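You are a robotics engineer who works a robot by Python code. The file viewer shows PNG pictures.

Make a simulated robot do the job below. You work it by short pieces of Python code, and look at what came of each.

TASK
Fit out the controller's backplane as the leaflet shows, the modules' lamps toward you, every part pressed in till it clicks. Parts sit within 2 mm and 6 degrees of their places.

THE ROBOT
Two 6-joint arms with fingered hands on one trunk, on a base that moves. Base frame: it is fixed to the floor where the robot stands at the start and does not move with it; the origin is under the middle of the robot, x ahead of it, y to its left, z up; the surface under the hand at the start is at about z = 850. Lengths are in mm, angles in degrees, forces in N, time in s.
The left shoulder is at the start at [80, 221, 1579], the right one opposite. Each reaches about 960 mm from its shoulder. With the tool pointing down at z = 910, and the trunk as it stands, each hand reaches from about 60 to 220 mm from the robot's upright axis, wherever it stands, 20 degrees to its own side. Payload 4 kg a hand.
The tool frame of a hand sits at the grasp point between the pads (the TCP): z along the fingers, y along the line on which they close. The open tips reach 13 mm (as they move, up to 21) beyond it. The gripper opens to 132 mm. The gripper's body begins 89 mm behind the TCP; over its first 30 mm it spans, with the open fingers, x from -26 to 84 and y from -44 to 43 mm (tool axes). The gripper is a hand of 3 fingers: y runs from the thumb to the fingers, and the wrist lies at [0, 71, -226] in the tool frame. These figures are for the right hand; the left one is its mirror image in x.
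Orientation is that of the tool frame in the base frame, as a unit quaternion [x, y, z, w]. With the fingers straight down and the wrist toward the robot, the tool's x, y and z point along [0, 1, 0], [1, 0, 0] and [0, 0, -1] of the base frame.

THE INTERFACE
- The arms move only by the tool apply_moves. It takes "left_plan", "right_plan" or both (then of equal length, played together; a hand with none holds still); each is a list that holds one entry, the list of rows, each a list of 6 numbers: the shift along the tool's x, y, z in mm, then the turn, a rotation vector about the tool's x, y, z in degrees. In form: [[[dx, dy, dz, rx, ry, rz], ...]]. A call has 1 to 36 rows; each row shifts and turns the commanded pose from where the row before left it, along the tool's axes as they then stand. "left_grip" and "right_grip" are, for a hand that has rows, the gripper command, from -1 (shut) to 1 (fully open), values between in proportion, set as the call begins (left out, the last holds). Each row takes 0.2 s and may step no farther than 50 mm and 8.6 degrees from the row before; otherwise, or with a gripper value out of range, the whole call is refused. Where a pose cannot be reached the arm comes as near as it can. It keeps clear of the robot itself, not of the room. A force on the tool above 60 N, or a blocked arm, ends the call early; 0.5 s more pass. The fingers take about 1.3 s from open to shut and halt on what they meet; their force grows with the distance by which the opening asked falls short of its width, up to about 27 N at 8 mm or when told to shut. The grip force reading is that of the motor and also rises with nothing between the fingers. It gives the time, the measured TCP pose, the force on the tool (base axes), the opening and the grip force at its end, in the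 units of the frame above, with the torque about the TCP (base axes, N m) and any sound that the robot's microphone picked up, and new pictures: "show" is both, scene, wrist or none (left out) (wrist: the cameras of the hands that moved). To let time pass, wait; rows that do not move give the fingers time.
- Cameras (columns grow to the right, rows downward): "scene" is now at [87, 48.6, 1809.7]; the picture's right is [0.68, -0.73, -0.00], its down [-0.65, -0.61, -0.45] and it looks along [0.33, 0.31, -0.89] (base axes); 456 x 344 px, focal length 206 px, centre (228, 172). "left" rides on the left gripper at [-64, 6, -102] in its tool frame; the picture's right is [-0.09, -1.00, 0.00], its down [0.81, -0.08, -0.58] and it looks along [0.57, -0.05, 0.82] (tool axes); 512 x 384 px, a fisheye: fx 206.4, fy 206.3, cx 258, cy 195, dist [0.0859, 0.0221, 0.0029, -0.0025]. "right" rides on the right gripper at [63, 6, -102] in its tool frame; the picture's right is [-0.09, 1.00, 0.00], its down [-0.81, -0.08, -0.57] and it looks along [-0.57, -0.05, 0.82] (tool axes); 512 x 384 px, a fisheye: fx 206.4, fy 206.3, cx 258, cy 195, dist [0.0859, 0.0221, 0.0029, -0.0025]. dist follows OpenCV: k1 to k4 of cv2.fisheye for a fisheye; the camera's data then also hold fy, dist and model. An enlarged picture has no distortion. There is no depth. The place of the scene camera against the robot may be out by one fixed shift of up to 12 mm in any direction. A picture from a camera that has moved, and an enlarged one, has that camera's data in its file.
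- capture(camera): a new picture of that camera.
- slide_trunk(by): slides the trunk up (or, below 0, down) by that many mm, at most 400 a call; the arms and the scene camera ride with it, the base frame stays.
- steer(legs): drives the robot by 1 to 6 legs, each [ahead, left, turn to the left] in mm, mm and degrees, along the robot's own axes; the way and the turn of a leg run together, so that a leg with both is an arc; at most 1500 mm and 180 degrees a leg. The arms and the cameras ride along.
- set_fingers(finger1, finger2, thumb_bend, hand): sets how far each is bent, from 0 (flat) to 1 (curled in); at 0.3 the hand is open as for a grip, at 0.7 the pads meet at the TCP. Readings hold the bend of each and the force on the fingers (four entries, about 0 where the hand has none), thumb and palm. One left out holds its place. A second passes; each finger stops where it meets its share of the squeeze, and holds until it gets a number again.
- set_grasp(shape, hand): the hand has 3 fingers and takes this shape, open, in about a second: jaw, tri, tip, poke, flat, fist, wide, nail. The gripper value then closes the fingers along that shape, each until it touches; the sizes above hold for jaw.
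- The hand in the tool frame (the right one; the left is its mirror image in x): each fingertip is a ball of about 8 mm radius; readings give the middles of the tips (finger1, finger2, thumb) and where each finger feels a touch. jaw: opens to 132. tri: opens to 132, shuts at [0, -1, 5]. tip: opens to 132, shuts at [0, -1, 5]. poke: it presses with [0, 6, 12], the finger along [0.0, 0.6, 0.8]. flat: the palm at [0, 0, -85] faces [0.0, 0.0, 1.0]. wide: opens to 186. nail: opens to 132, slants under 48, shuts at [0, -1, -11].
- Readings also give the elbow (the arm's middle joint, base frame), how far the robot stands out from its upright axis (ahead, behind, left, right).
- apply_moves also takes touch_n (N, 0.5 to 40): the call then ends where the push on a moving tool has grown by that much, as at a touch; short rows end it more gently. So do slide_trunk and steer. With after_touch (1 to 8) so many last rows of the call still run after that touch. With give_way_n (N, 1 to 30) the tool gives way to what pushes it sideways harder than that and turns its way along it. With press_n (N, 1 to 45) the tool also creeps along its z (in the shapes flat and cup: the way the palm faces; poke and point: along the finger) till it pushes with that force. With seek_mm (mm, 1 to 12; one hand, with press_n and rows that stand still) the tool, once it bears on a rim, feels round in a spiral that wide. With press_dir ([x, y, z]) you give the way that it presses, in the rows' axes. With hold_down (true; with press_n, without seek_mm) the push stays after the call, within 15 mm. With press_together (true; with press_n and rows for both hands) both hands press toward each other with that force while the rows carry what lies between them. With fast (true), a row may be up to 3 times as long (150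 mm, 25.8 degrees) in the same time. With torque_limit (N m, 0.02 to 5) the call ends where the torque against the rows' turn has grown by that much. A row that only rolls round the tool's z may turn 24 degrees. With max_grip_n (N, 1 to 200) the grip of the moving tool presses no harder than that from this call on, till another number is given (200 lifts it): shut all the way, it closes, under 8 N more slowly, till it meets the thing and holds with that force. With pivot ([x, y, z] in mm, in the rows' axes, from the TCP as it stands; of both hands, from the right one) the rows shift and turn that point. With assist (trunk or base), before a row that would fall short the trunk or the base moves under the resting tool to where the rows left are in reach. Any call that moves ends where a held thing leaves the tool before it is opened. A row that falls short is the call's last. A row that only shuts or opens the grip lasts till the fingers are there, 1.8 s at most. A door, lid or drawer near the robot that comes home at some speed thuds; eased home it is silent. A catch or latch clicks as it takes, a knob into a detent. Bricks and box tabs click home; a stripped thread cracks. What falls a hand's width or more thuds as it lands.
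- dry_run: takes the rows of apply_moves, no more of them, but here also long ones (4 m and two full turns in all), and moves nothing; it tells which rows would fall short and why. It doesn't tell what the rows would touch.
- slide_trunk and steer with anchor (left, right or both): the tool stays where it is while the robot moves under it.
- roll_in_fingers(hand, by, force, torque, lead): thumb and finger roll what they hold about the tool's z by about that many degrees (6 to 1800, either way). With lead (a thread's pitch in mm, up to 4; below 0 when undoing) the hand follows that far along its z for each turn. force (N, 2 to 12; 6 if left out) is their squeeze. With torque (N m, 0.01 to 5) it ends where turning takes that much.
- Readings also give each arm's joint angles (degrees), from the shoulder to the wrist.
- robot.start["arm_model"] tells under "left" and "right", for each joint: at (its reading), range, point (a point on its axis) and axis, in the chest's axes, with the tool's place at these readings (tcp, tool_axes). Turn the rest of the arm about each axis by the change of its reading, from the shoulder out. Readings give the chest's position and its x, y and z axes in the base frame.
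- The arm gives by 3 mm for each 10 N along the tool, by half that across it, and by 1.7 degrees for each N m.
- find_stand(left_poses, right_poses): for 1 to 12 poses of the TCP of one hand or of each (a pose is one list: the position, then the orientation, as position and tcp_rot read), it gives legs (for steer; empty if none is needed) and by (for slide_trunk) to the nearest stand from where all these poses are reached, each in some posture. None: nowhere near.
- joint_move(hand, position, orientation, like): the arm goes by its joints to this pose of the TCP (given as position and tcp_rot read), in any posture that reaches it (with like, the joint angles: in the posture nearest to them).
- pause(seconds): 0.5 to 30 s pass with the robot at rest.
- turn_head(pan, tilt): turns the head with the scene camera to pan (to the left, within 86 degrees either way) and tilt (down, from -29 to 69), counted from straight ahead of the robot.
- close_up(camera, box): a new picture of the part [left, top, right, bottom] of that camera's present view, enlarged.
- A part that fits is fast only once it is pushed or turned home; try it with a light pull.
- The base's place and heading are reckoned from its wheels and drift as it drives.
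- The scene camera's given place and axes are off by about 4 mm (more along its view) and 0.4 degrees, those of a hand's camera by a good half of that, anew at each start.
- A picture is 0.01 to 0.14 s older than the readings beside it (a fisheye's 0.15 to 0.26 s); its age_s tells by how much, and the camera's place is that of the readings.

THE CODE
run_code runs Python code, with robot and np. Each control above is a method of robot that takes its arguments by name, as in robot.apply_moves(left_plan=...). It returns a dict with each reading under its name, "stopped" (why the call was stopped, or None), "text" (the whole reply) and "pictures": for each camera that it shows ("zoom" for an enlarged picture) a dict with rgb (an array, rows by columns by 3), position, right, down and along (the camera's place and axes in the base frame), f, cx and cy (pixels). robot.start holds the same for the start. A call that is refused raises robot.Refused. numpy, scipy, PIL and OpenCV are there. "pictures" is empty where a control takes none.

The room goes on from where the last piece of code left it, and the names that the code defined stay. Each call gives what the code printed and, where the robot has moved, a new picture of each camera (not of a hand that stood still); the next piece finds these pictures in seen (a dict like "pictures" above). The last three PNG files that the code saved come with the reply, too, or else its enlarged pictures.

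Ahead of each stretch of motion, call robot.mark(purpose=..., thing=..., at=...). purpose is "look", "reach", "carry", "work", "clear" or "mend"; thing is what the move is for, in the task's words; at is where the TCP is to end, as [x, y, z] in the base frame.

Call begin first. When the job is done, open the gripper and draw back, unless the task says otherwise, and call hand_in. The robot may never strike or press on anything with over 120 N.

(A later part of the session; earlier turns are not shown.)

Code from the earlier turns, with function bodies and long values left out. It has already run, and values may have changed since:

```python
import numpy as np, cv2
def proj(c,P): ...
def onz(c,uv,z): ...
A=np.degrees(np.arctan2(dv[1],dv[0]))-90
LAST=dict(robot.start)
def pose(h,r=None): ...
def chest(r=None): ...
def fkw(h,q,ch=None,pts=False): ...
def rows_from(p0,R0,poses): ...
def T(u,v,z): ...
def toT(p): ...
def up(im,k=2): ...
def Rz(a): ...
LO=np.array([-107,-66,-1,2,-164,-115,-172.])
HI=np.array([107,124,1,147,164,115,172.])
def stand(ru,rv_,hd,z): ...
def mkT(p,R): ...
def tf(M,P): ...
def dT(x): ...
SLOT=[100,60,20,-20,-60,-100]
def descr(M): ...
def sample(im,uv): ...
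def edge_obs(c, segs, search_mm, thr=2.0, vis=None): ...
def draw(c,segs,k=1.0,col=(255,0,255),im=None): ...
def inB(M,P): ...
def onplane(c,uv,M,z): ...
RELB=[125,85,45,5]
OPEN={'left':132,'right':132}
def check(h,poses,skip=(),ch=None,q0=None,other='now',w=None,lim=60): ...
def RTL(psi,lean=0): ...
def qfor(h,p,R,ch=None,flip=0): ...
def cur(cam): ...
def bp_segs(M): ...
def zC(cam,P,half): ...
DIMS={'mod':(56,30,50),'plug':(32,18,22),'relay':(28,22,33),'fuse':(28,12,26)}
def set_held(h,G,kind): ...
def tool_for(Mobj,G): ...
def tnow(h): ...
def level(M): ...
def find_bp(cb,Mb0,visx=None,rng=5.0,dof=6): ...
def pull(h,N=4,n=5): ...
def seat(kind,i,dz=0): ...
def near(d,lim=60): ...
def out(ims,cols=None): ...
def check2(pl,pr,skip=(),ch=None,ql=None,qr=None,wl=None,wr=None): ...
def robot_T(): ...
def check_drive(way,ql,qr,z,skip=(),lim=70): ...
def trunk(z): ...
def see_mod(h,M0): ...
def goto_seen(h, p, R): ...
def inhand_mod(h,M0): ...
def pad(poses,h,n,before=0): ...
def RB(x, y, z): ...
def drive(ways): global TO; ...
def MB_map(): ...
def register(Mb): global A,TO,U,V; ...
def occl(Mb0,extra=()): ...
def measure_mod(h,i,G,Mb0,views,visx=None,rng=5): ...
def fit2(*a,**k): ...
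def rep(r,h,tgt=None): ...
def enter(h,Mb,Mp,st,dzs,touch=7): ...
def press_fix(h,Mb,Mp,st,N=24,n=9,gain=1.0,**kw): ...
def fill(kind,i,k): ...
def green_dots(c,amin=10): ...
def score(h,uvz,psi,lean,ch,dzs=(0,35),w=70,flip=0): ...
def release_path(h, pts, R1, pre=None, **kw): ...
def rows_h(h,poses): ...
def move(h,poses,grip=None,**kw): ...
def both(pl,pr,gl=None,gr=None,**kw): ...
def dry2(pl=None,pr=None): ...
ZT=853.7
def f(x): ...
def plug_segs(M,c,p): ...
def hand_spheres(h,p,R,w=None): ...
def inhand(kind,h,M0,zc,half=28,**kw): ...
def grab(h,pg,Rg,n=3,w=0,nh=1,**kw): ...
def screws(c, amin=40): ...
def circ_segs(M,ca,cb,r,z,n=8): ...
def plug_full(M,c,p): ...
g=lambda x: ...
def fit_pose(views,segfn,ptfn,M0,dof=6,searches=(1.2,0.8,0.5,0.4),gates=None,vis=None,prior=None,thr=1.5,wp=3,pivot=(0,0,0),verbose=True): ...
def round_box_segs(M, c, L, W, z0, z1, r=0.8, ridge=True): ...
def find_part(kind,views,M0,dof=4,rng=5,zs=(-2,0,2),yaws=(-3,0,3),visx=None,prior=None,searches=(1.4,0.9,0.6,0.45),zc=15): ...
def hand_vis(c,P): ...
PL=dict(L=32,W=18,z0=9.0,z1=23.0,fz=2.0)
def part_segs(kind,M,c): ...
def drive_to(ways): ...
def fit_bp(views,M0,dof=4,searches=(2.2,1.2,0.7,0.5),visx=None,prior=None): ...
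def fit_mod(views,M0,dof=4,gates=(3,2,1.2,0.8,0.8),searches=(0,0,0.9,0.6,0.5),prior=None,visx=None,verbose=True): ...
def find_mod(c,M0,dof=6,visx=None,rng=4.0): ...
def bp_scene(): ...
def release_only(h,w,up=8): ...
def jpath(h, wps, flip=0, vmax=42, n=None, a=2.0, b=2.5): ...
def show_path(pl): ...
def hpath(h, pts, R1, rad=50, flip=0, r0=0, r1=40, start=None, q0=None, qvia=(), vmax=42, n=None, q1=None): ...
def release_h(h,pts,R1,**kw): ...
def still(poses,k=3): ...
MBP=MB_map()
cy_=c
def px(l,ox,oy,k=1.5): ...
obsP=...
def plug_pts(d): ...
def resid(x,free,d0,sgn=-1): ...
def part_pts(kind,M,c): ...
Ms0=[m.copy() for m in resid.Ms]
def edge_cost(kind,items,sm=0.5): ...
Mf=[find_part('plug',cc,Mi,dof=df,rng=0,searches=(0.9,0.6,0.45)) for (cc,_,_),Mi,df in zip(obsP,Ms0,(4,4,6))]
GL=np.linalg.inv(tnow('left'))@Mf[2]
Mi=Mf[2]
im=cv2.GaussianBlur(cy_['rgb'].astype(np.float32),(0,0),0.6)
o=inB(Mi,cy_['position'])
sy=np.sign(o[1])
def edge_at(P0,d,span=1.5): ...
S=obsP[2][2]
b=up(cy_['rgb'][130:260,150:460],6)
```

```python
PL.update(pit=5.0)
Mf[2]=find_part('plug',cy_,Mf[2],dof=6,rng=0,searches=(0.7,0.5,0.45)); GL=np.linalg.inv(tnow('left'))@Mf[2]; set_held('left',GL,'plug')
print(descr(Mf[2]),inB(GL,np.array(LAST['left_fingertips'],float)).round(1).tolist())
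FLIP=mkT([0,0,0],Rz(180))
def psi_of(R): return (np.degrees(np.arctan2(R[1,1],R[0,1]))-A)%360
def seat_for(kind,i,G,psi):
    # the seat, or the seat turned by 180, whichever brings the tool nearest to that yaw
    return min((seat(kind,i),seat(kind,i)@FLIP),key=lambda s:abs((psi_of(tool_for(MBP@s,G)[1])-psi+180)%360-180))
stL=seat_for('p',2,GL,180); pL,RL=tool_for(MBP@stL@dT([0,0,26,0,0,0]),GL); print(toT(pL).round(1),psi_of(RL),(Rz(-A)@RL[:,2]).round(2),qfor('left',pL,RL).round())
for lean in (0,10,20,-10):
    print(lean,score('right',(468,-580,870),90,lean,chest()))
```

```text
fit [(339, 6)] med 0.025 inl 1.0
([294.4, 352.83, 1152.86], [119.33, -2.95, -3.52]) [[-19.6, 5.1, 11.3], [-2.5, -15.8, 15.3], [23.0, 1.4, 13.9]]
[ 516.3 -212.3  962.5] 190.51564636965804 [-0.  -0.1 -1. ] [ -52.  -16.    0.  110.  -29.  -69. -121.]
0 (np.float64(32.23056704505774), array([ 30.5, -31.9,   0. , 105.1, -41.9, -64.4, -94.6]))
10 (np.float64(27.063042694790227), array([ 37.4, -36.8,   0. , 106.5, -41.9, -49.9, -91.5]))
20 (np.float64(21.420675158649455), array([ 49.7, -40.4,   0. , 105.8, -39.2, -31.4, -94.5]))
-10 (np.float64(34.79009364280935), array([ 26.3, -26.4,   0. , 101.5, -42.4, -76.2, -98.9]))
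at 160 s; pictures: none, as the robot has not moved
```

```python
pR=T(468,-580,925); RR=RTL(90,0)
pr=still(release_path('right',[pose('right')[0]+[0,0,70],T(468,-580,985),pR],RR,r0=45,r1=30))
pl=still(hpath('left',[T(380,200,1130),T(440,-10,1070),pL+[0,0,50],pL],RL,rad=90,r1=30))
n=max(len(pl),len(pr)); print(len(pl),len(pr))
pl=pad(pl,'left',n); pr=pad(pr,'right',n)
check2(pl,pr,wr=78); dry2(pl,pr)
print([ (toT(p).round().tolist(),round(psi_of(R)),round(float(np.degrees(np.arccos(-R[2,2]))))) for p,R in pl[::2]])
```

```text
21 20
left rows 21 bad [(6, 'lim', [26.0, -36.0, 0.0, 147.0, -24.0, -79.0, -134.0])] end q [-52.0, -16.0, 0.0, 110.0, -29.0, -69.0, -121.0] minmargin 0.4 {'leaf': (35, 11), 'pins': (46, 17), 'm1': (30, 17), 'mf1': (28, 17), 'm3': (30, 17), 'mf3': (26, 17), 'm2': (24, 17), 'mf2': (16, 17), 'm4': (53, 17), 'mf4': (53, 17)}
right rows 21 bad [] end q [30.0, -34.0, 0.0, 115.0, -40.0, -70.0, -100.0] minmargin 17.8 {'fence': (53, 15), 'pins': (46, 0), 'plate': (11, 0), 'table': (39, 0), 'm3': (48, 0), 'm4': (14, 0), 'mf4': (28, 0), 'm5': (9, 0), 'mf5': (12, 0)}
["left hand would fall short: row 5, 6, 7, 8, 9, 10, 11 (row 5: the arm would meet the robot's body; short by 7.0 mm and 1.0 degrees; another posture of the arm reaches the last pose; with assist the robot looks for a place from which the rows are in reach)", "right hand would fall short: row 13, 14, 15, 16 (row 13: the arm would meet the robot's body; short by 19.0 mm and 7.0 degrees; no clear posture reaches the last pose from here; it does with the base 100.0 mm ahead and 0.0 to the left; it does with the tool turned by [-12.0, -9.0, 0.0] degrees about the base axes; with assist the robot looks for a place from which the rows are in reach)"]
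[([300.0, 344.0, 1166.0], 307, 8), ([337.0, 277.0, 1149.0], 293, 8), ([372.0, 204.0, 1130.0], 277, 7), ([400.0, 129.0, 1110.0], 262, 7), ([422.0, 52.0, 1088.0], 247, 6), ([447.0, -24.0, 1066.0], 231, 6), ([474.0, -99.0, 1045.0], 216, 5), ([502.0, -173.0, 1020.0], 200, 5), ([516.0, -212.0, 972.0], 191, 5), ([516.0, -212.0, 963.0], 191, 5), ([516.0, -212.0, 963.0], 191, 5)]
at 160 s; pictures: scene
```

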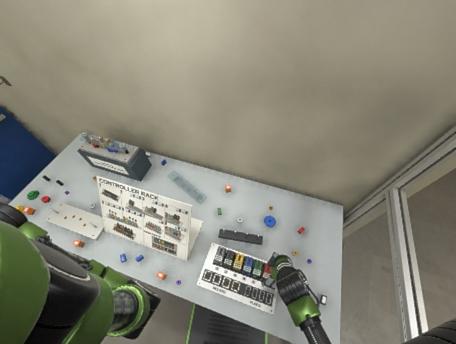

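```python
import re
def dry_rows(h,poses,start=None):
    t=robot.dry_run(**{h+'_plan':[rows_from(*(start or pose(h)),poses)]})['text']
    l=[x for x in t.split('\n') if 'would' in x or 'reach' in x]
    m=re.search(r'fall short: row ([\d, ]+)\(([^;]*);',t)
    return ([int(x)-1 for x in m.group(1).replace(' ','').split(',') if x],m.group(2)) if m else ([],'')
q0=np.array(LAST['right_joint angles'],float)
for q2 in (-55,-45,-35,-25,-15,-5,5):
    q4=float(np.clip(100-q2*0.5,90,135)); a=np.array([-10,q2,0,q4,-22,-60,-126.])
    qs=[q0+(a-q0)*k for k in (0.33,0.66,1)]+[a+[s,0,0,0,0,0,0] for s in np.arange(4,120,4)]
    b,why=dry_rows('right',[fkw('right',q) for q in qs])
    print('out',q2,[round(qs[i][0]) for i in b[:3]],why)
for q2 in (-40,-25,-10,5,20,35):
    q4=float(np.clip(95-q2*0.8,60,135)); a=np.array([-26,q2,0,q4,-22,-60,-126.])
    qs=[q0+(a-q0)*k for k in (0.33,0.66,1)]+[a-[s,0,0,0,0,0,0] for s in np.arange(4,110,4)]
    b,why=dry_rows('right',[fkw('right',q) for q in qs])
    print('in',q2,[round(qs[i][0]) for i in b[:3]],why)
print(LO,HI,LAST.get('stands out'),[k for k in LAST if 'out' in k or 'axis' in k])
```

```text
out -55 [18, 22, 26] row 10: the arm would meet the robot's body
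out -45 [18, 22, 26] row 10: the arm would meet the robot's body
out -35 [18, 22, 26] row 10: the arm would meet the robot's body
out -25 [22, 26, 30] row 11: the arm would meet the robot's body
out -15 [] 
out -5 [] 
out 5 [] 
in -40 [-110, -114, -118] row 24: joint 1 at its end (1 is at the shoulder)
in -25 [-110, -114, -118] row 24: joint 1 at its end (1 is at the shoulder)
in -10 [-110, -114, -118] row 24: joint 1 at its end (1 is at the shoulder)
in 5 [-82, -86, -90] row 17: the arm would meet the other arm
in 20 [-78, -82, -86] row 16: the arm would meet the other arm
in 35 [-78, -82, -86] row 16: the arm would meet the other arm
[-107.  -66.   -1.    2. -164. -115. -172.] [107. 124.   1. 147. 164. 115. 172.] [338.0, 290.0, 644.0, 377.0] ['stands out', "left joints allow a turn about the tool's z of", "right joints allow a turn about the tool's z of"]
at 160 s; pictures: scene
```

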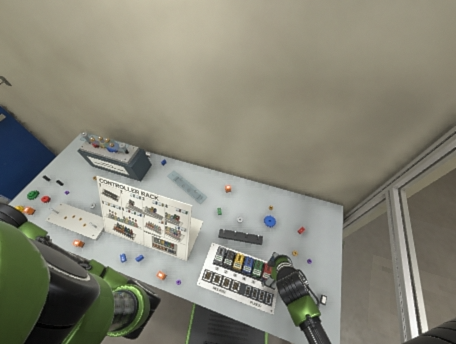

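```python
def margin(q):
    m=np.minimum(q-LO,HI-q); m[2]=99; return min(m.min(),max(16-q[0],q[1]+19))
def best_pair(h,ch,pick,psis_pick,place,psis_place,leans=(-15,-8,0,8,15),dzp=(0,50),dzs=(0,40)):
    res=[]
    for ln in leans:
        a=max((score(h,pick,p,ln,ch,dzp)+(p,) for p in psis_pick),key=lambda x:x[0]) if pick is not None else (99,np.zeros(7),0)
        b=max((score(h,place,p,ln,ch,dzs)+(p,) for p in psis_place),key=lambda x:x[0])
        res.append((min(a[0],b[0])-0.1*abs(ln),ln,a[2],b[2],'' if a[1] is None or b[1] is None else ('+' if a[1][6]>0 else '-')+('+' if b[1][6]>0 else '-')))
    return max(res,key=lambda x:x[0])
ps=lambda i:(510,-230.5+SLOT[i],936)
JOBS=dict(black=('right',(468,-580,870),(90,270),ps(1),(90,270)),grey=('right',(385,-520,870),(14,194),ps(0),(90,270)),
  yellow=('left',None,(),ps(2),(190,)),blue=('left',(366,265,870),(137,317),ps(3),(90,270)),
  red=('right',(725,-450,870),(55,235),ps(5),(90,270)),green=('right',(696,-56,870),(116,296),ps(4),(90,270)))
R_=[]
for ru in (40,80,120,160,200,230):
  for rv_ in (-340,-300,-260):
    for hd in (-35,-25,-15,-5,5):
      if np.hypot(ru-362,rv_+591)<350: continue
      for z_ in (1575,1500):
        ch=stand(ru,rv_,hd,z_); r={k:best_pair(j[0],ch,*j[1:],leans=(0,) if k=='yellow' else (-12,0,12)) for k,j in JOBS.items() if k in('black','grey','yellow')}
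        R_.append((min(v[0] for v in r.values()),ru,rv_,hd,z_,r))
R_.sort(key=lambda x:-x[0])
for x in R_[:14]: print(round(x[0],1),x[1:5],{k:(round(v[0]),)+v[1:] for k,v in x[5].items()})
```

```text
23.7 (160, -260, -25, 1575) {'black': (28, 0, 90, 270, '-+'), 'grey': (28, 0, 194, 270, '++'), 'yellow': (24, 0, 0, 190, '--')}
21.9 (200, -260, -25, 1575) {'black': (32, 12, 90, 270, '-+'), 'grey': (24, 0, 194, 270, '++'), 'yellow': (22, 0, 0, 190, '--')}
21.6 (120, -260, -25, 1575) {'black': (27, 0, 90, 270, '-+'), 'grey': (22, 0, 194, 270, '++'), 'yellow': (26, 0, 0, 190, '--')}
20.7 (160, -260, -35, 1575) {'black': (28, 0, 90, 270, '-+'), 'grey': (23, 0, 194, 270, '++'), 'yellow': (21, 0, 0, 190, '--')}
20.1 (80, -260, -15, 1575) {'black': (27, 0, 90, 270, '-+'), 'grey': (20, 0, 194, 270, '++'), 'yellow': (34, 0, 0, 190, '--')}
20.1 (80, -260, -15, 1500) {'black': (25, 12, 90, 270, '-+'), 'grey': (20, 0, 194, 270, '++'), 'yellow': (23, 0, 0, 190, '--')}
19.7 (230, -260, -25, 1575) {'black': (34, 12, 90, 270, '-+'), 'grey': (20, 0, 194, 270, '++'), 'yellow': (21, 0, 0, 190, '--')}
19.4 (200, -260, -35, 1575) {'black': (29, 0, 90, 270, '-+'), 'grey': (31, 0, 194, 270, '++'), 'yellow': (19, 0, 0, 190, '--')}
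18.8 (230, -260, -35, 1575) {'black': (31, 12, 90, 270, '-+'), 'grey': (32, 0, 194, 270, '++'), 'yellow': (19, 0, 0, 190, '--')}
18.1 (40, -260, -15, 1500) {'black': (19, 12, 90, 270, '-+'), 'grey': (18, 0, 194, 270, '++'), 'yellow': (27, 0, 0, 190, '--')}
17.7 (80, -260, -25, 1500) {'black': (19, 0, 90, 270, '-+'), 'grey': (18, 0, 194, 270, '++'), 'yellow': (18, 0, 0, 190, '--')}
17.7 (120, -260, -15, 1575) {'black': (28, 0, 90, 270, '-+'), 'grey': (18, 0, 194, 270, '++'), 'yellow': (30, 0, 0, 190, '--')}
17.7 (120, -260, -15, 1500) {'black': (24, 12, 90, 270, '-+'), 'grey': (18, 0, 194, 270, '++'), 'yellow': (19, 0, 0, 190, '--')}
17.3 (120, -300, -5, 1575) {'black': (24, 0, 90, 270, '-+'), 'grey': (17, 0, 194, 270, '++'), 'yellow': (32, 0, 0, 190, '--')}
at 160 s; pictures: none, as the robot has not moved
```

```python
JOBS['green']=('left',(696,-56,870),(116,296),ps(4),(90,270))
rs=lambda i:(414,-230.5+RELB[i],892)
JOBS['relayA']=('left',(830,-59,880),(123,303),rs(0),(0,180)); JOBS['relayAs']=('left',(830,-59,880),(33,213),rs(0),(90,270))
for st_ in [(160,-260,-25),(160,-270,-20),(140,-280,-15),(120,-280,-15),(100,-280,-12),(160,-300,-15),(180,-280,-20)]:
  for z_ in (1575,1520):
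    ch=stand(*st_,z_); r={k:best_pair(j[0],ch,*j[1:],leans=(0,) if k=='yellow' else (-15,-8,0,8,15)) for k,j in JOBS.items()}
    print(st_,z_,' '.join(f"{k}:{round(v[0])}/{v[1]}/{v[2]}>{v[3]}{v[4]}" for k,v in r.items()))
```

```text
(160, -260, -25) 1575 black:28/0/90>270-+ grey:28/0/194>270++ yellow:24/0/0>190-- blue:11/15/317>90-+ red:6/-15/235>270++ green:20/-8/116>90++ relayA:18/15/123>180+- relayAs:8/0/213>270--
(160, -260, -25) 1520 black:27/8/90>270-+ grey:25/0/194>270++ yellow:14/0/0>190-- blue:11/15/317>90-+ red:18/-15/235>270++ green:19/-8/116>90++ relayA:15/15/123>180+- relayAs:1/0/213>270--
(160, -270, -20) 1575 black:30/8/90>270-+ grey:25/0/194>270++ yellow:25/0/0>190-- blue:18/15/317>90-+ red:10/-15/235>270++ green:22/-8/116>90++ relayA:20/15/123>180+- relayAs:9/-8/213>270--
(160, -270, -20) 1520 black:26/8/90>270-+ grey:23/0/194>270++ yellow:16/0/0>190-- blue:14/8/317>90-+ red:23/-15/235>270++ green:20/-8/116>90++ relayA:16/15/123>180+- relayAs:2/-8/213>270--
(140, -280, -15) 1575 black:29/8/90>270-+ grey:23/0/194>270++ yellow:27/0/0>190-- blue:20/15/317>90-+ red:10/-15/235>270++ green:23/0/116>90++ relayA:14/15/123>180+- relayAs:13/-15/213>270--
(140, -280, -15) 1520 black:27/15/90>270-+ grey:20/0/194>270++ yellow:19/0/0>190-- blue:17/15/317>90-+ red:23/-15/235>270++ green:22/0/116>90++ relayA:17/15/123>180+- relayAs:7/-15/213>270--
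(120, -280, -15) 1575 black:26/0/90>270-+ grey:22/0/194>270++ yellow:29/0/0>190-- blue:22/15/317>90-+ red:6/-15/235>270++ green:26/0/116>90++ relayA:9/15/123>180+- relayAs:11/-15/213>270--
(120, -280, -15) 1520 black:27/15/90>270-+ grey:18/0/194>270++ yellow:20/0/0>190-- blue:17/8/317>90-+ red:18/-15/235>270++ green:25/0/116>90++ relayA:18/15/123>180+- relayAs:10/-15/213>270--
(100, -280, -12) 1575 black:26/0/90>270-+ grey:21/0/194>270++ yellow:32/0/0>190-- blue:21/15/317>90-+ red:4/-15/235>270++ green:25/8/116>90++ relayA:2/15/123>180+- relayAs:3/-15/213>270--
(100, -280, -12) 1520 black:27/15/90>270-+ grey:18/0/194>270++ yellow:24/0/0>190-- blue:19/8/317>90-+ red:16/-15/235>270++ green:28/0/116>90++ relayA:14/15/123>180+- relayAs:11/-15/213>270--
(160, -300, -15) 1575 black:29/8/90>270-+ grey:17/8/194>270++ yellow:25/0/0>190-- blue:22/15/317>90-+ red:14/-15/235>270++ green:24/-8/116>90++ relayA:18/15/123>180+- relayAs:16/-8/213>270--
(160, -300, -15) 1520 black:28/15/90>270-+ grey:17/8/194>270++ yellow:16/0/0>190-- blue:16/8/317>90-+ red:27/-15/235>270++ green:20/0/116>90++ relayA:16/15/123>180+- relayAs:9/-8/213>270--
(180, -280, -20) 1575 black:32/8/90>270-+ grey:25/0/194>270++ yellow:23/0/0>190-- blue:15/15/317>90-+ red:15/-15/235>270++ green:20/-15/116>90++ relayA:17/15/123>180+- relayAs:9/0/213>270--
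(180, -280, -20) 1520 black:27/15/90>270-+ grey:21/0/194>270++ yellow:14/0/0>190-- blue:14/8/317>90-+ red:28/-15/235>270++ green:18/-8/116>90++ relayA:14/15/123>180+- relayAs:2/0/213>270--
at 160 s; pictures: none, as the robot has not moved
```

```python
print(robot.start['stands out'],robot_T())
s=cur('scene'); r_=cur('right')
z1=robot.close_up(camera='scene',box=[160,244,300,344])['pictures']['zoom']
z2=robot.close_up(camera='right',box=[380,40,512,240])['pictures']['zoom']
out([up(z1['rgb'],2),up(z2['rgb'],1.6)])
```

```text
[807.0, 290.0, 294.0, 316.0] (np.float64(213.40686968074132), np.float64(-252.97129984157135), np.float64(10.224009756119273))
at 160 s; pictures: v63.png
```

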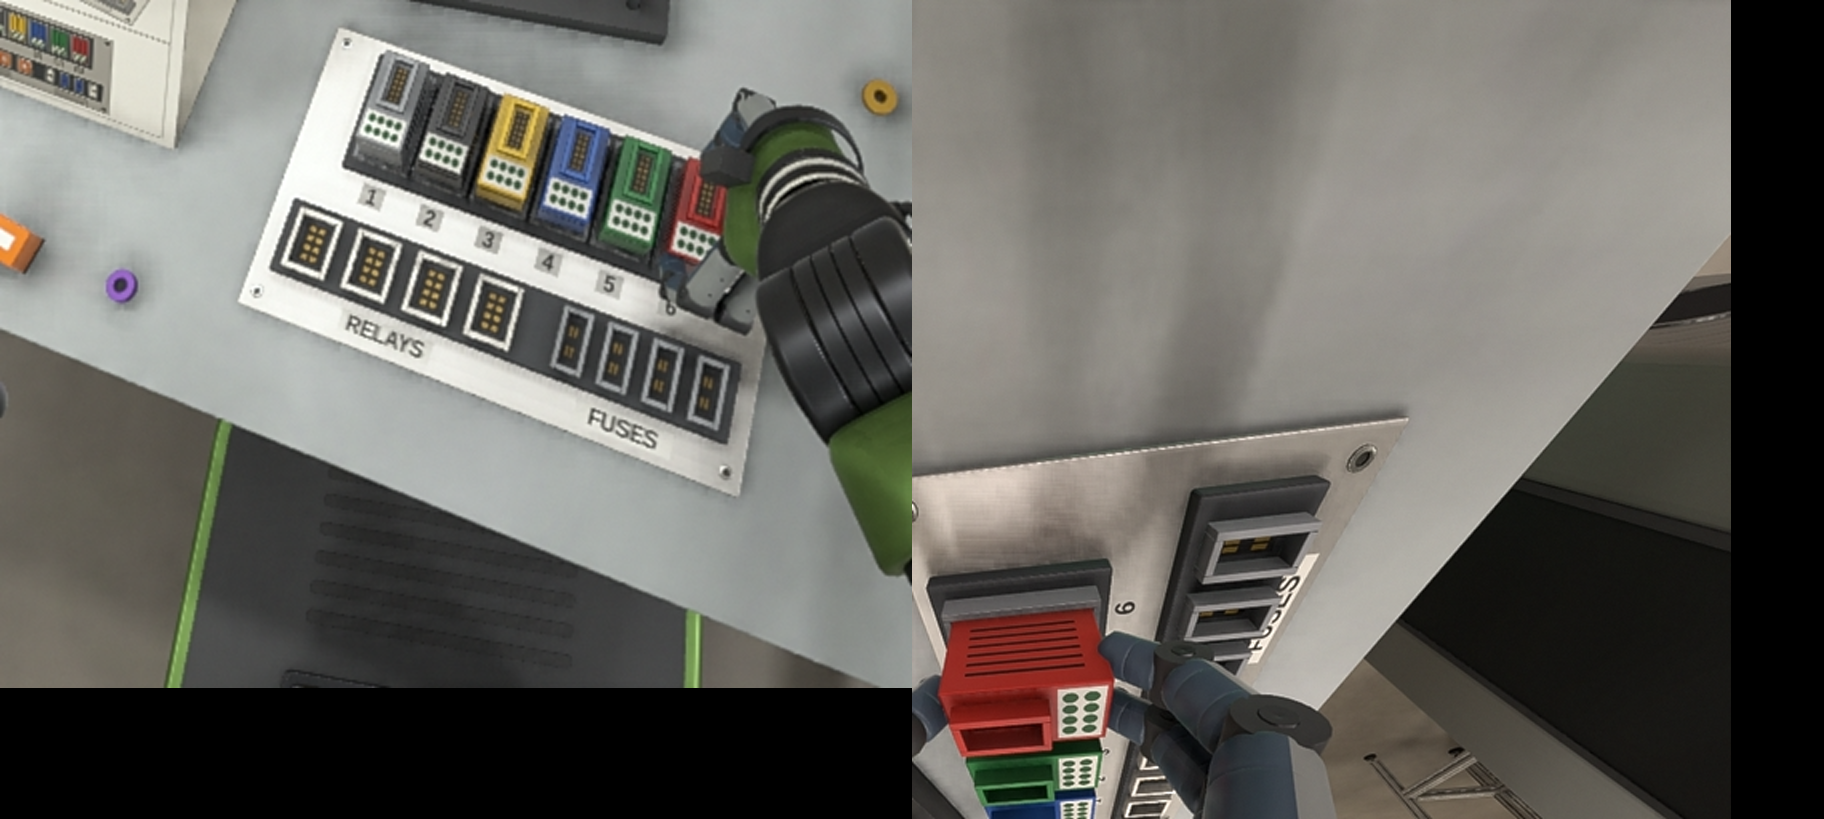

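```python
u0,v0,h0=robot_T()
def toR(P):
    t=toT(P); d=t[...,:2]-[u0,v0]; a=np.radians(h0); return np.stack([d[...,0]*np.cos(a)+d[...,1]*np.sin(a),-d[...,0]*np.sin(a)+d[...,1]*np.cos(a)],-1)
for zz in (150,250,350,450): print(zz,toR(onz(z1,np.array([[217,420],[166,688],[701,612],[701,688]])/2,zz)).round().tolist())
def leg_clear(ru,rv_,hd,ah=300,hw=250):
    a=np.radians(hd); m=999
    for L in ((362,-591),(362,927)):
        d=np.array(L)-[ru,rv_]; x=d[0]*np.cos(a)+d[1]*np.sin(a); y=-d[0]*np.sin(a)+d[1]*np.cos(a)
        m=min(m,np.hypot(max(abs(x)-ah,0),max(abs(y)-hw,0))-30)
    fence=min(rv_+x*np.sin(a)+y*np.cos(a) for x in (-290,ah) for y in (-hw,hw))+705
    return m,fence
print(leg_clear(*robot_T()),leg_clear(150,-272,-18))
print(robot.start['text'][:1500])
```

```text
150 [[122.0, 252.0], [-96.0, 251.0], [32.0, -255.0], [-26.0, -257.0]]
250 [[121.0, 238.0], [-84.0, 236.0], [37.0, -239.0], [-18.0, -240.0]]
350 [[120.0, 224.0], [-72.0, 222.0], [41.0, -223.0], [-10.0, -224.0]]
450 [[119.0, 209.0], [-60.0, 208.0], [46.0, -207.0], [-2.0, -208.0]]
(np.float64(79.03610600348856), np.float64(154.5241977192661)) (np.float64(-29.79959733981923), np.float64(102.53077261372744))
clock: 0.0
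left_position: [729.2, 223.0, 1091.8]
left_tcp_rot: [0.685, 0.685, 0.174, 0.176]
left_force: [0.3, 0.0, 0.5]
left_wrist_torque: [-0.01, 0.03, 0.02]
left_grip_width: 131.8
left_gripper_force: 0.1
left_shape: jaw
left_bend: [0.3, 0.3, 0.3]
left_finger forces: [0.0, 0.1, 0.0, 0.0, 0.1, 0.0]
left_fingertips: [[-12.5, 73.4, 4.9], [12.6, 74.1, 4.8], [-0.2, -74.8, 4.2]]
left_joint angles: [0.0, 36.7, 0.0, 63.9, 0.0, -111.8, 0.0]
left_elbow: [329.7, 220.1, 1300.0]
right_position: [607.6, 87.3, 1088.9]
right_tcp_rot: [0.707, 0.707, -0.002, 0.0]
right_force: [0.5, 0.0, 0.8]
right_wrist_torque: [-0.02, -0.04, 0.02]
right_grip_width: 132.0
right_gripper_force: 0.0
right_shape: jaw
right_bend: [0.3, 0.3, 0.3]
right_finger forces: [0.1, 0.1, 0.0, 0.1, 0.0, 0.0]
right_fingertips: [[12.6, 74.2, 4.5], [-11.5, 73.4, 4.6], [-0.5, -74.8, 4.0]]
right_joint angles: [-27.3, 58.0, 0.0, 22.5, 19.0, -115.7, 30.1]
right_elbow: [379.5, -65.7, 1411.0]
trunk travel left (down, up): [-831.0, 9.0]
robot x, y, heading: [-0.8, -3.4, -0.1]
stands out: [807.0, 290.0, 294.0, 316.0]
chest position: [6.2, 1.7, 1579.3]
chest axes: [[1.0, 0.0, -0.0037], [0.0, 1.0, -0.0009], [0.0037, 0.0009, 1.0]]
head pan, tilt: [43.0, 63.3]
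at 160 s; pictures: none, as the robot has not moved
```

```python
R_=[]
for ru in (20,50,80,110,140,170):
  for rv_ in (-340,-310,-280,-250,-220,-190):
    for hd in (-35,-28,-21,-14,-7,0):
      lc=leg_clear(ru,rv_,hd)
      if lc[0]<35 or lc[1]<50: continue
      ch=stand(ru,rv_,hd,1570); r={k:best_pair(j[0],ch,*j[1:],leans=(0,) if k=='yellow' else (-12,0,12)) for k,j in JOBS.items() if k in('black','grey','yellow','blue')}
      R_.append((min(v[0] for v in r.values()),ru,rv_,hd,np.round(lc).tolist(),r))
R_.sort(key=lambda x:-x[0])
for x in R_[:14]:
    ch=stand(*x[1:4],1480); r=dict(x[5]); r.update({k:best_pair(j[0],ch,*j[1:]) for k,j in JOBS.items() if k in('red','green','relayA')})
    print(round(x[0],1),x[1:5],' '.join(f"{k}:{round(v[0])}/{v[1]}/{v[2]}>{v[3]}{v[4]}" for k,v in r.items()))
```

```text
18.6 (80, -250, -21, [55.0, 114.0]) black:24/0/90>270-+ grey:19/0/194>270++ yellow:31/0/0>190-- blue:19/12/317>90-+ red:9/-15/235>270++ green:23/0/116>90++ relayA:13/15/123>180+-
18.2 (50, -220, -21, [94.0, 144.0]) black:21/0/90>270-+ grey:20/-12/194>270++ yellow:32/0/0>190-- blue:18/12/317>90-+ red:1/-15/235>270++ green:26/8/116>90++ relayA:16/15/123>180+-
17.9 (50, -250, -14, [55.0, 140.0]) black:24/0/90>270-+ grey:18/0/194>270++ yellow:35/0/0>190-- blue:18/12/317>90-+ red:9/-15/235>270++ green:28/8/116>90++ relayA:11/15/123>180+-
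16.5 (20, -220, -21, [122.0, 144.0]) black:19/-12/270>270++ grey:18/-12/194>270++ yellow:29/0/0>190-- blue:16/12/317>90-+ red:-99/0/55>270 green:26/15/116>90++ relayA:9/15/123>180+-
16.2 (20, -220, -14, [95.0, 170.0]) black:21/0/90>270-+ grey:20/-12/194>270++ yellow:36/0/0>190-- blue:16/0/317>90-+ red:1/-15/235>270++ green:30/15/116>90++ relayA:3/15/123>180+-
16.0 (80, -220, -14, [46.0, 170.0]) black:22/-12/90>270-+ grey:19/-12/194>270++ yellow:37/0/0>190-- blue:16/12/317>90-+ red:17/-15/235>270++ green:26/0/116>90++ relayA:17/15/123>180+-
15.8 (80, -220, -21, [66.0, 144.0]) black:28/0/90>270-+ grey:22/-12/194>270++ yellow:33/0/0>190-- blue:16/12/317>90-+ red:9/-15/235>270++ green:25/0/116>90++ relayA:14/15/123>180+-
15.8 (80, -220, -28, [93.0, 123.0]) black:21/0/90>270-+ grey:21/-12/194>270++ yellow:28/0/0>190-- blue:16/12/317>90-+ red:1/-15/235>270++ green:19/0/116>90++ relayA:12/15/123>180+-
15.5 (50, -220, -14, [69.0, 170.0]) black:22/0/90>270-+ grey:20/-12/194>270++ yellow:39/0/0>190-- blue:16/12/317>90-+ red:9/-15/235>270++ green:30/8/116>90++ relayA:11/15/123>180+-
15.5 (50, -190, -28, [134.0, 153.0]) black:17/0/90>270-+ grey:22/-12/194>270++ yellow:29/0/0>190-- blue:16/12/317>90-+ red:-99/0/55>270 green:23/8/116>90++ relayA:15/15/123>180+-
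15.3 (50, -190, -21, [106.0, 174.0]) black:24/0/90>270-+ grey:22/-12/194>270++ yellow:36/0/0>190-- blue:15/12/317>90-+ red:1/-15/235>270++ green:27/0/116>90++ relayA:17/15/123>180+-
14.6 (20, -280, -7, [49.0, 140.0]) black:20/0/90>270-+ grey:15/0/194>270++ yellow:31/0/0>190-- blue:24/0/317>90-+ red:8/-15/235>270++ green:29/15/116>90++ relayA:-99/0/123>180
14.4 (20, -190, -14, [111.0, 200.0]) black:24/0/90>270-+ grey:15/-12/194>270++ yellow:40/0/0>190-- blue:14/0/137>90++ red:0/-15/235>270++ green:31/8/116>90++ relayA:2/15/123>180+-
14.3 (110, -220, -28, [67.0, 123.0]) black:28/0/90>270-+ grey:24/0/194>270++ yellow:28/0/0>190-- blue:14/12/317>90-+ red:10/-15/235>270++ green:20/0/116>90++ relayA:11/15/123>180+-
at 160 s; pictures: none, as the robot has not moved
```

```python
def before_drive(p,R,goal):
    # the pose now that the drive to goal turns into (p,R)
    u,v,hd=robot_T(); B0=mkT(T(u,v,0),Rz(A+hd)); B1=mkT(T(goal[0],goal[1],0),Rz(A+goal[2])); X=B0@np.linalg.inv(B1)@mkT(p,R); return X[:3,3],X[:3,:3]
S1=(75,-245,-19)
p1,R1=before_drive(T(455,-570,1000),RTL(90,0),S1); print(toT(p1).round(),psi_of(R1))
pr=release_path('right',[pose('right')[0]+[0,0,80],p1],R1,r0=50,r1=10)
Q=check('right',pr,w=78); dry2(None,pr)
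OPEN['right']=78
check_drive([robot_T(),S1],np.array(LAST['left_joint angles']),Q[-1],1573)
print([np.round(leg_clear(*(np.array(robot_T())+(np.array(S1)-robot_T())*k))).tolist() for k in np.linspace(0,1,6)])
```

```text
[ 704. -351. 1000.] 119.22400975611927
right rows 13 bad [] end q [-16.0, -0.0, 0.0, 101.0, -40.0, -96.0, -100.0] minmargin 18.3 {'pins': (46, 0), 'plate': (11, 0), 'table': (39, 0), 'm3': (48, 0), 'm4': (14, 0), 'mf4': (28, 0), 'm5': (9, 0), 'mf5': (12, 0)}
['every row is in reach']
{('r', 'pins'): (62, [213.0, -253.0, 10.0]), ('r', 'fence'): (60, [75.0, -245.0, -19.0])}
[[79.0, 155.0], [72.0, 182.0], [56.0, 198.0], [31.0, 171.0], [11.0, 147.0], [54.0, 126.0]]
at 160 s; pictures: scene
```

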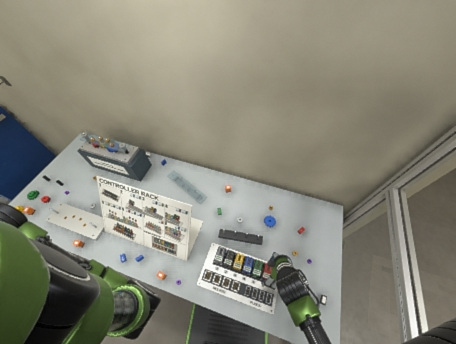

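```python
S1=(68,-238,-19); via=(80,-238,0)
for a,b in ((robot_T(),via),(via,S1)): print([round(leg_clear(*(np.array(a)+(np.array(b)-a)*k))[0]) for k in np.linspace(0,1,6)])
p1,R1=before_drive(T(450,-565,1000),RTL(90,0),S1)
pr=release_path('right',[pose('right')[0]+[0,0,80],p1],R1,r0=50,r1=10)
Q=check('right',pr,w=78); check_drive([robot_T(),via,S1],np.array(LAST['left_joint angles']),Q[-1],1573)
robot.mark(purpose='clear',thing='red module',at=p1.tolist())
r=move('right',pr,grip=78)
if not r['stopped']:
    robot.mark(purpose='reach',thing='black plug',at=T(450,-565,1000).tolist())
    r=drive([via,S1])
```

```text
[79, 82, 84, 82, 79, 73]
[73, 54, 39, 36, 45, 63]
right rows 13 bad [] end q [-15.0, 0.0, 0.0, 100.0, -40.0, -96.0, -100.0] minmargin 18.5 {'pins': (46, 0), 'plate': (11, 0), 'table': (39, 0), 'm3': (48, 0), 'm4': (14, 0), 'mf4': (28, 0), 'm5': (9, 0), 'mf5': (12, 0)}
{('r', 'pins'): (58, [174.0, -249.0, 7.0]), ('r', 'fence'): (65, [68.0, -238.0, -19.0])}
right t=163.5 stop=None uvz=[708.6, -351.4, 1000.6] F=[0.3, 0.2, -0.2] w=76.6 q=[-16, 0, 0, 102, -40, -97, -100] chest=1572.9 err=[2.2, 0.5, 0.6]
legs [[-132.0, 27.0, -10.0], [-12.0, -2.0, -19.0]] stop None t 166.4 at [  70.9 -239.2  -18.9]
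now [  70.9 -238.8  -18.9]
at 166 s; pictures: scene, right, left
```

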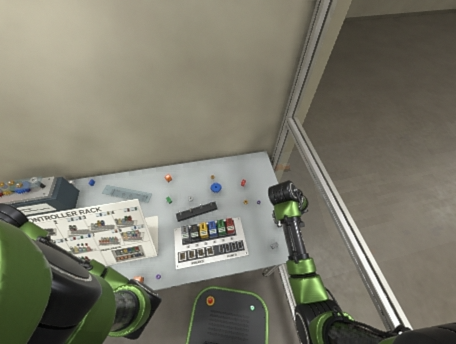

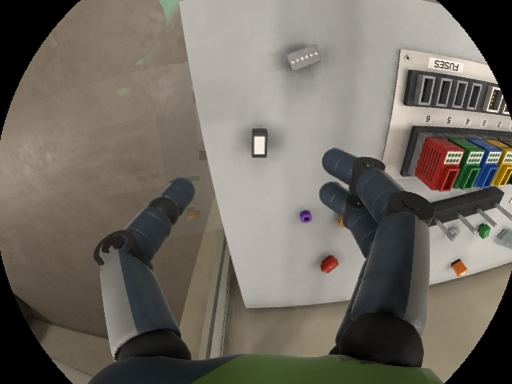

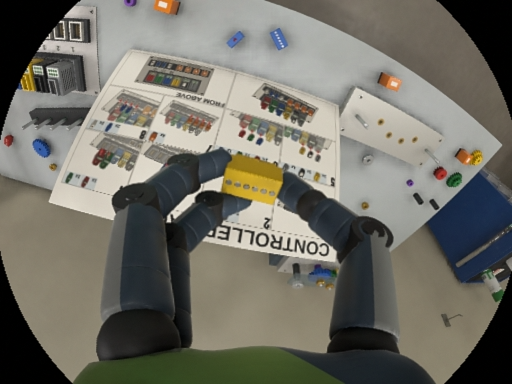

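```python
cur('right'); cur('left')
cbk=zC('right',T(468,-580,866),32); cgy=zC('right',T(385,-520,866),32); cb=zC('right',T(470,-280,880),150)
zl=robot.close_up(camera='left',box=[70,40,260,190])['pictures']['zoom']
zl2=robot.close_up(camera='left',box=[220,75,340,165])['pictures']['zoom']
out([cbk['rgb'],cgy['rgb'],cb['rgb']])
out([up(zl['rgb'][::-1,::-1],1.9),up(zl2['rgb'][::-1,::-1],1.9)])
```

```text
at 166 s; pictures: v64.png, v65.png
```

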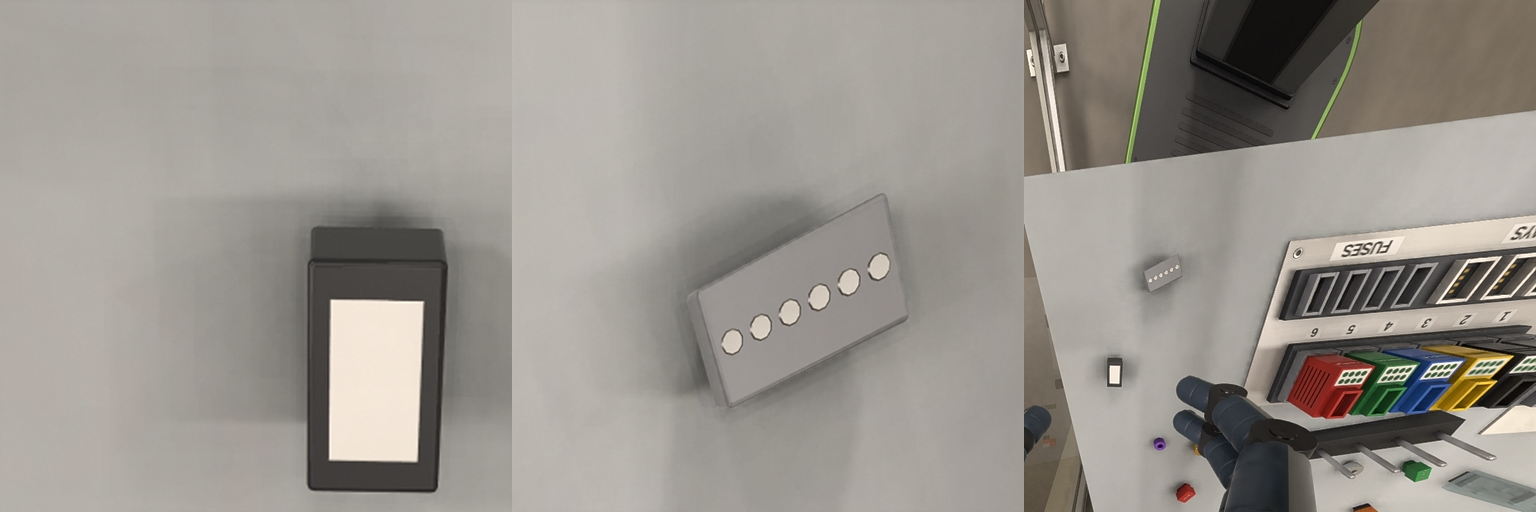

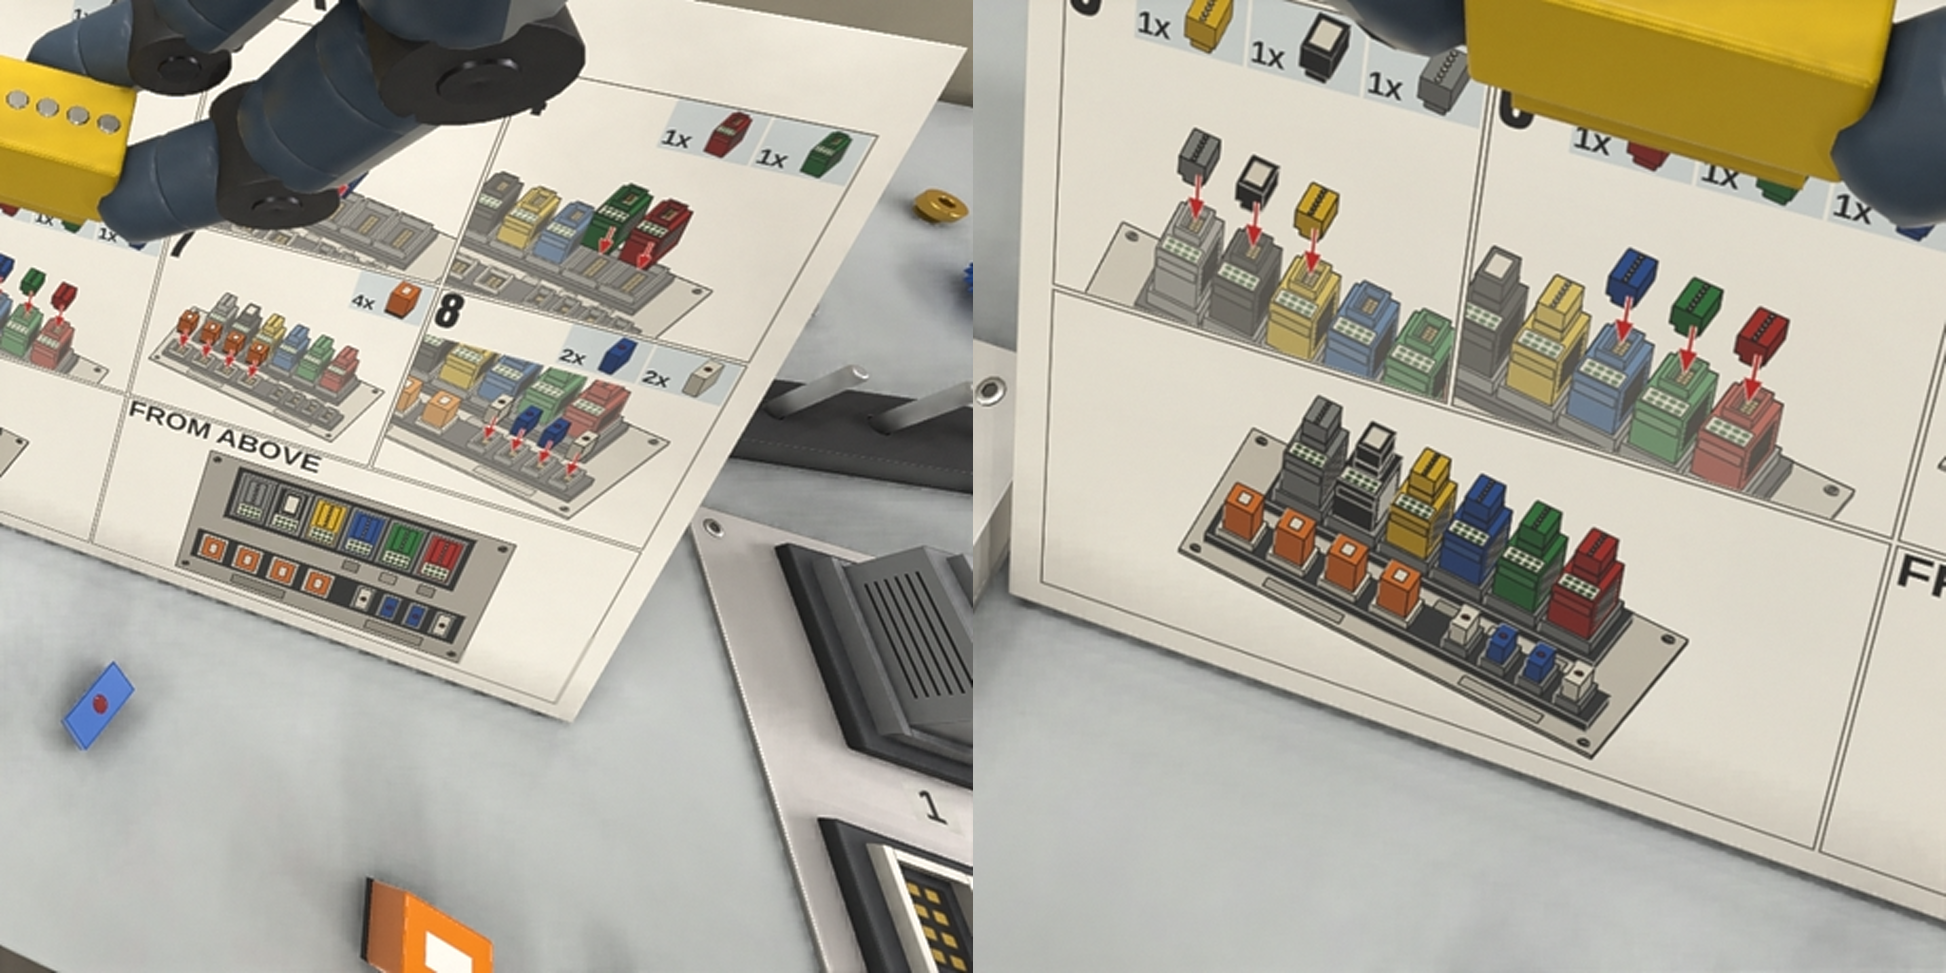

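```python
def from_top(c,uv,H,z0=None):
    P=onz(c,np.array(uv,float),(ZT if z0 is None else z0)+H); e=[P[1]-P[0]+P[2]-P[3],P[3]-P[0]+P[2]-P[1]]; e.sort(key=lambda d:-np.linalg.norm(d))
    print('top size',[round(float(np.linalg.norm(d))/2,1) for d in e])
    return mkT(np.r_[P.mean(0)[:2],ZT],Rz(np.degrees(np.arctan2(e[0][1],e[0][0]))))
Mk=from_top(cbk,[(308,261),(448,261),(437,491),(307,490)],23)
print('label',onplane(cbk,np.array([(330,299),(423,302),(417,461),(329,461)],float),Mk,23.2)[:,:2].round(2).tolist())
Mg=from_top(cgy,np.array([(699,288),(885,193),(909,318),(729,408)])-[512,0],23)
def rect_segs(M,L,W,z,bright_in=True):
    C=np.array([[L/2,W/2,z],[-L/2,W/2,z],[-L/2,-W/2,z],[L/2,-W/2,z]]); return [(tf(M,C[i]),tf(M,C[(i+1)%4]),tf(M,[0,0,z])) for i in range(4)]
def ring_find(c,M,pts,r=1.7,rng=1.6):
    if '_g1' not in c:
        g=cv2.GaussianBlur(c['rgb'].astype(np.float32),(0,0),1.0); c['_g1']=np.sqrt((cv2.Sobel(g,cv2.CV_32F,1,0)**2+cv2.Sobel(g,cv2.CV_32F,0,1)**2).sum(2,keepdims=True)).repeat(3,2)
    a=np.linspace(0,2*np.pi,24,endpoint=False); ring=np.c_[np.cos(a),np.sin(a),0*a]*r; g=np.arange(-rng,rng+1e-6,0.08); off=np.array([[x,y,0] for x in g for y in g]); o=[]
    for p in pts:
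        v=np.sqrt(sample(c['_g1'],proj(c,tf(M,np.array(p)+off[:,None]+ring[None])))[...,0]).mean(1); k=v>v.max()*0.97; o.append(proj(c,tf(M,np.array(p)+off[k].mean(0))))
    return np.array(o)
Mb=find_bp([cb],MBP@dT([0,0,0,0,0,0]),occl(MBP),rng=16,dof=4); print(descr(Mb))
out([draw(cb,bp_segs(Mb),2)])
print(descr(Mk),descr(Mg))
```

```text
top size [31.6, 17.9]
label [[-10.82, -6.06], [-10.69, 5.94], [11.24, 6.01], [11.5, -5.96]]
top size [31.2, 17.7]
Traceback (most recent call last):
  File "code39", line 30, in find_bp
    M1=coarse(cb,lambda M,c:bp_segs(M),level(Mb0),rng=rng,vis=v)
  File "code39", line 8, in coarse
    for P0,P1,Pb in segfn(M0,c):
                    ~~~~~^^^^^^
  File "code39", line 30, in <lambda>
    M1=coarse(cb,lambda M,c:bp_segs(M),level(Mb0),rng=rng,vis=v)
                            ~~~~~~~^^^
  File "code29", line 16, in bp_segs
    if ('r',i) not in FILLED: s+=rect_segs(M,RA,b,34.44,28.48,7.6,1)+rect_segs(M,RA,b,28.68,22.7,7.6,-1)
                                 ~~~~~~~~~^^^^^^^^^^^^^^^^^^^^^^^^^^
TypeError: rect_segs() takes from 4 to 5 positional arguments but 7 were given
at 166 s; pictures: none, as the robot has not moved
```

```python
def rect_segs(M,ca,cb,L,W,z,bright=0):
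    P=[np.array([ca+sa*L/2,cb+sb*W/2,z]) for sa,sb in [(-1,-1),(1,-1),(1,1),(-1,1)]]; out=[]
    for i in range(4):
        a,b=P[i],P[(i+1)%4]; m=(a+b)/2; d=np.array([ca,cb,z])-m; d/=np.linalg.norm(d)
        out.append((tf(M,a),tf(M,b),None if bright==0 else tf(M,m+d*bright)))
    return out
SEGF={}; PTF={}
_plug_segs=part_segs
SEGF['plug']=lambda M,c:_plug_segs('plug',M,c)
SCR=lambda:[[k*PL['pit'],0,PL['z1']+PL['sh']] for k in np.arange(6)-2.5]
PTF['plug']=lambda M,c:[(tf(M,SCR()),'screws')]
SEGF['bplug']=lambda M,c:SEGF['plug'](M,c)+rect_segs(M,0,0,22,12,23.2,1); PTF['bplug']=lambda M,c:[]
SEGF['gplug']=SEGF['plug']
def _gp(M,c):
    if '_rings' not in c: c['_rings']=ring_find(c,M,SCR())
    return [(tf(M,SCR()),'rings')]
PTF['gplug']=_gp; DIMS['bplug']=DIMS['gplug']=DIMS['plug']
def part_segs(kind,M,c): return SEGF[kind](M,c)
def part_pts(kind,M,c): return PTF[kind](M,c)
Mb=find_bp([cb],MBP,occl(MBP),rng=16,dof=4); print(descr(Mb))
Mk=find_part('bplug',cbk,Mk,dof=4,rng=0); Mg=find_part('gplug',cgy,Mg,dof=4,rng=0); print(descr(Mk),descr(Mg))
out([draw(cb,bp_segs(Mb),1.8),draw(cbk,part_segs('bplug',Mk,cbk)),draw(cgy,part_segs('gplug',Mg,cgy))],3)
```

```text
fit [(375, 2)] med 0.337 inl 0.48
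([505.06, -234.34, 868.09], [-0.58, 0.0, 0.0])
fit [(340, 0)] med 0.021 inl 0.99
fit [(222, 6)] med 0.138 inl 0.85
([478.89, -565.32, 854.33], [-6.21, 0.0, 0.0]) ([386.77, -511.83, 850.47], [108.22, 0.0, 0.0])
at 166 s; pictures: v66.png
```

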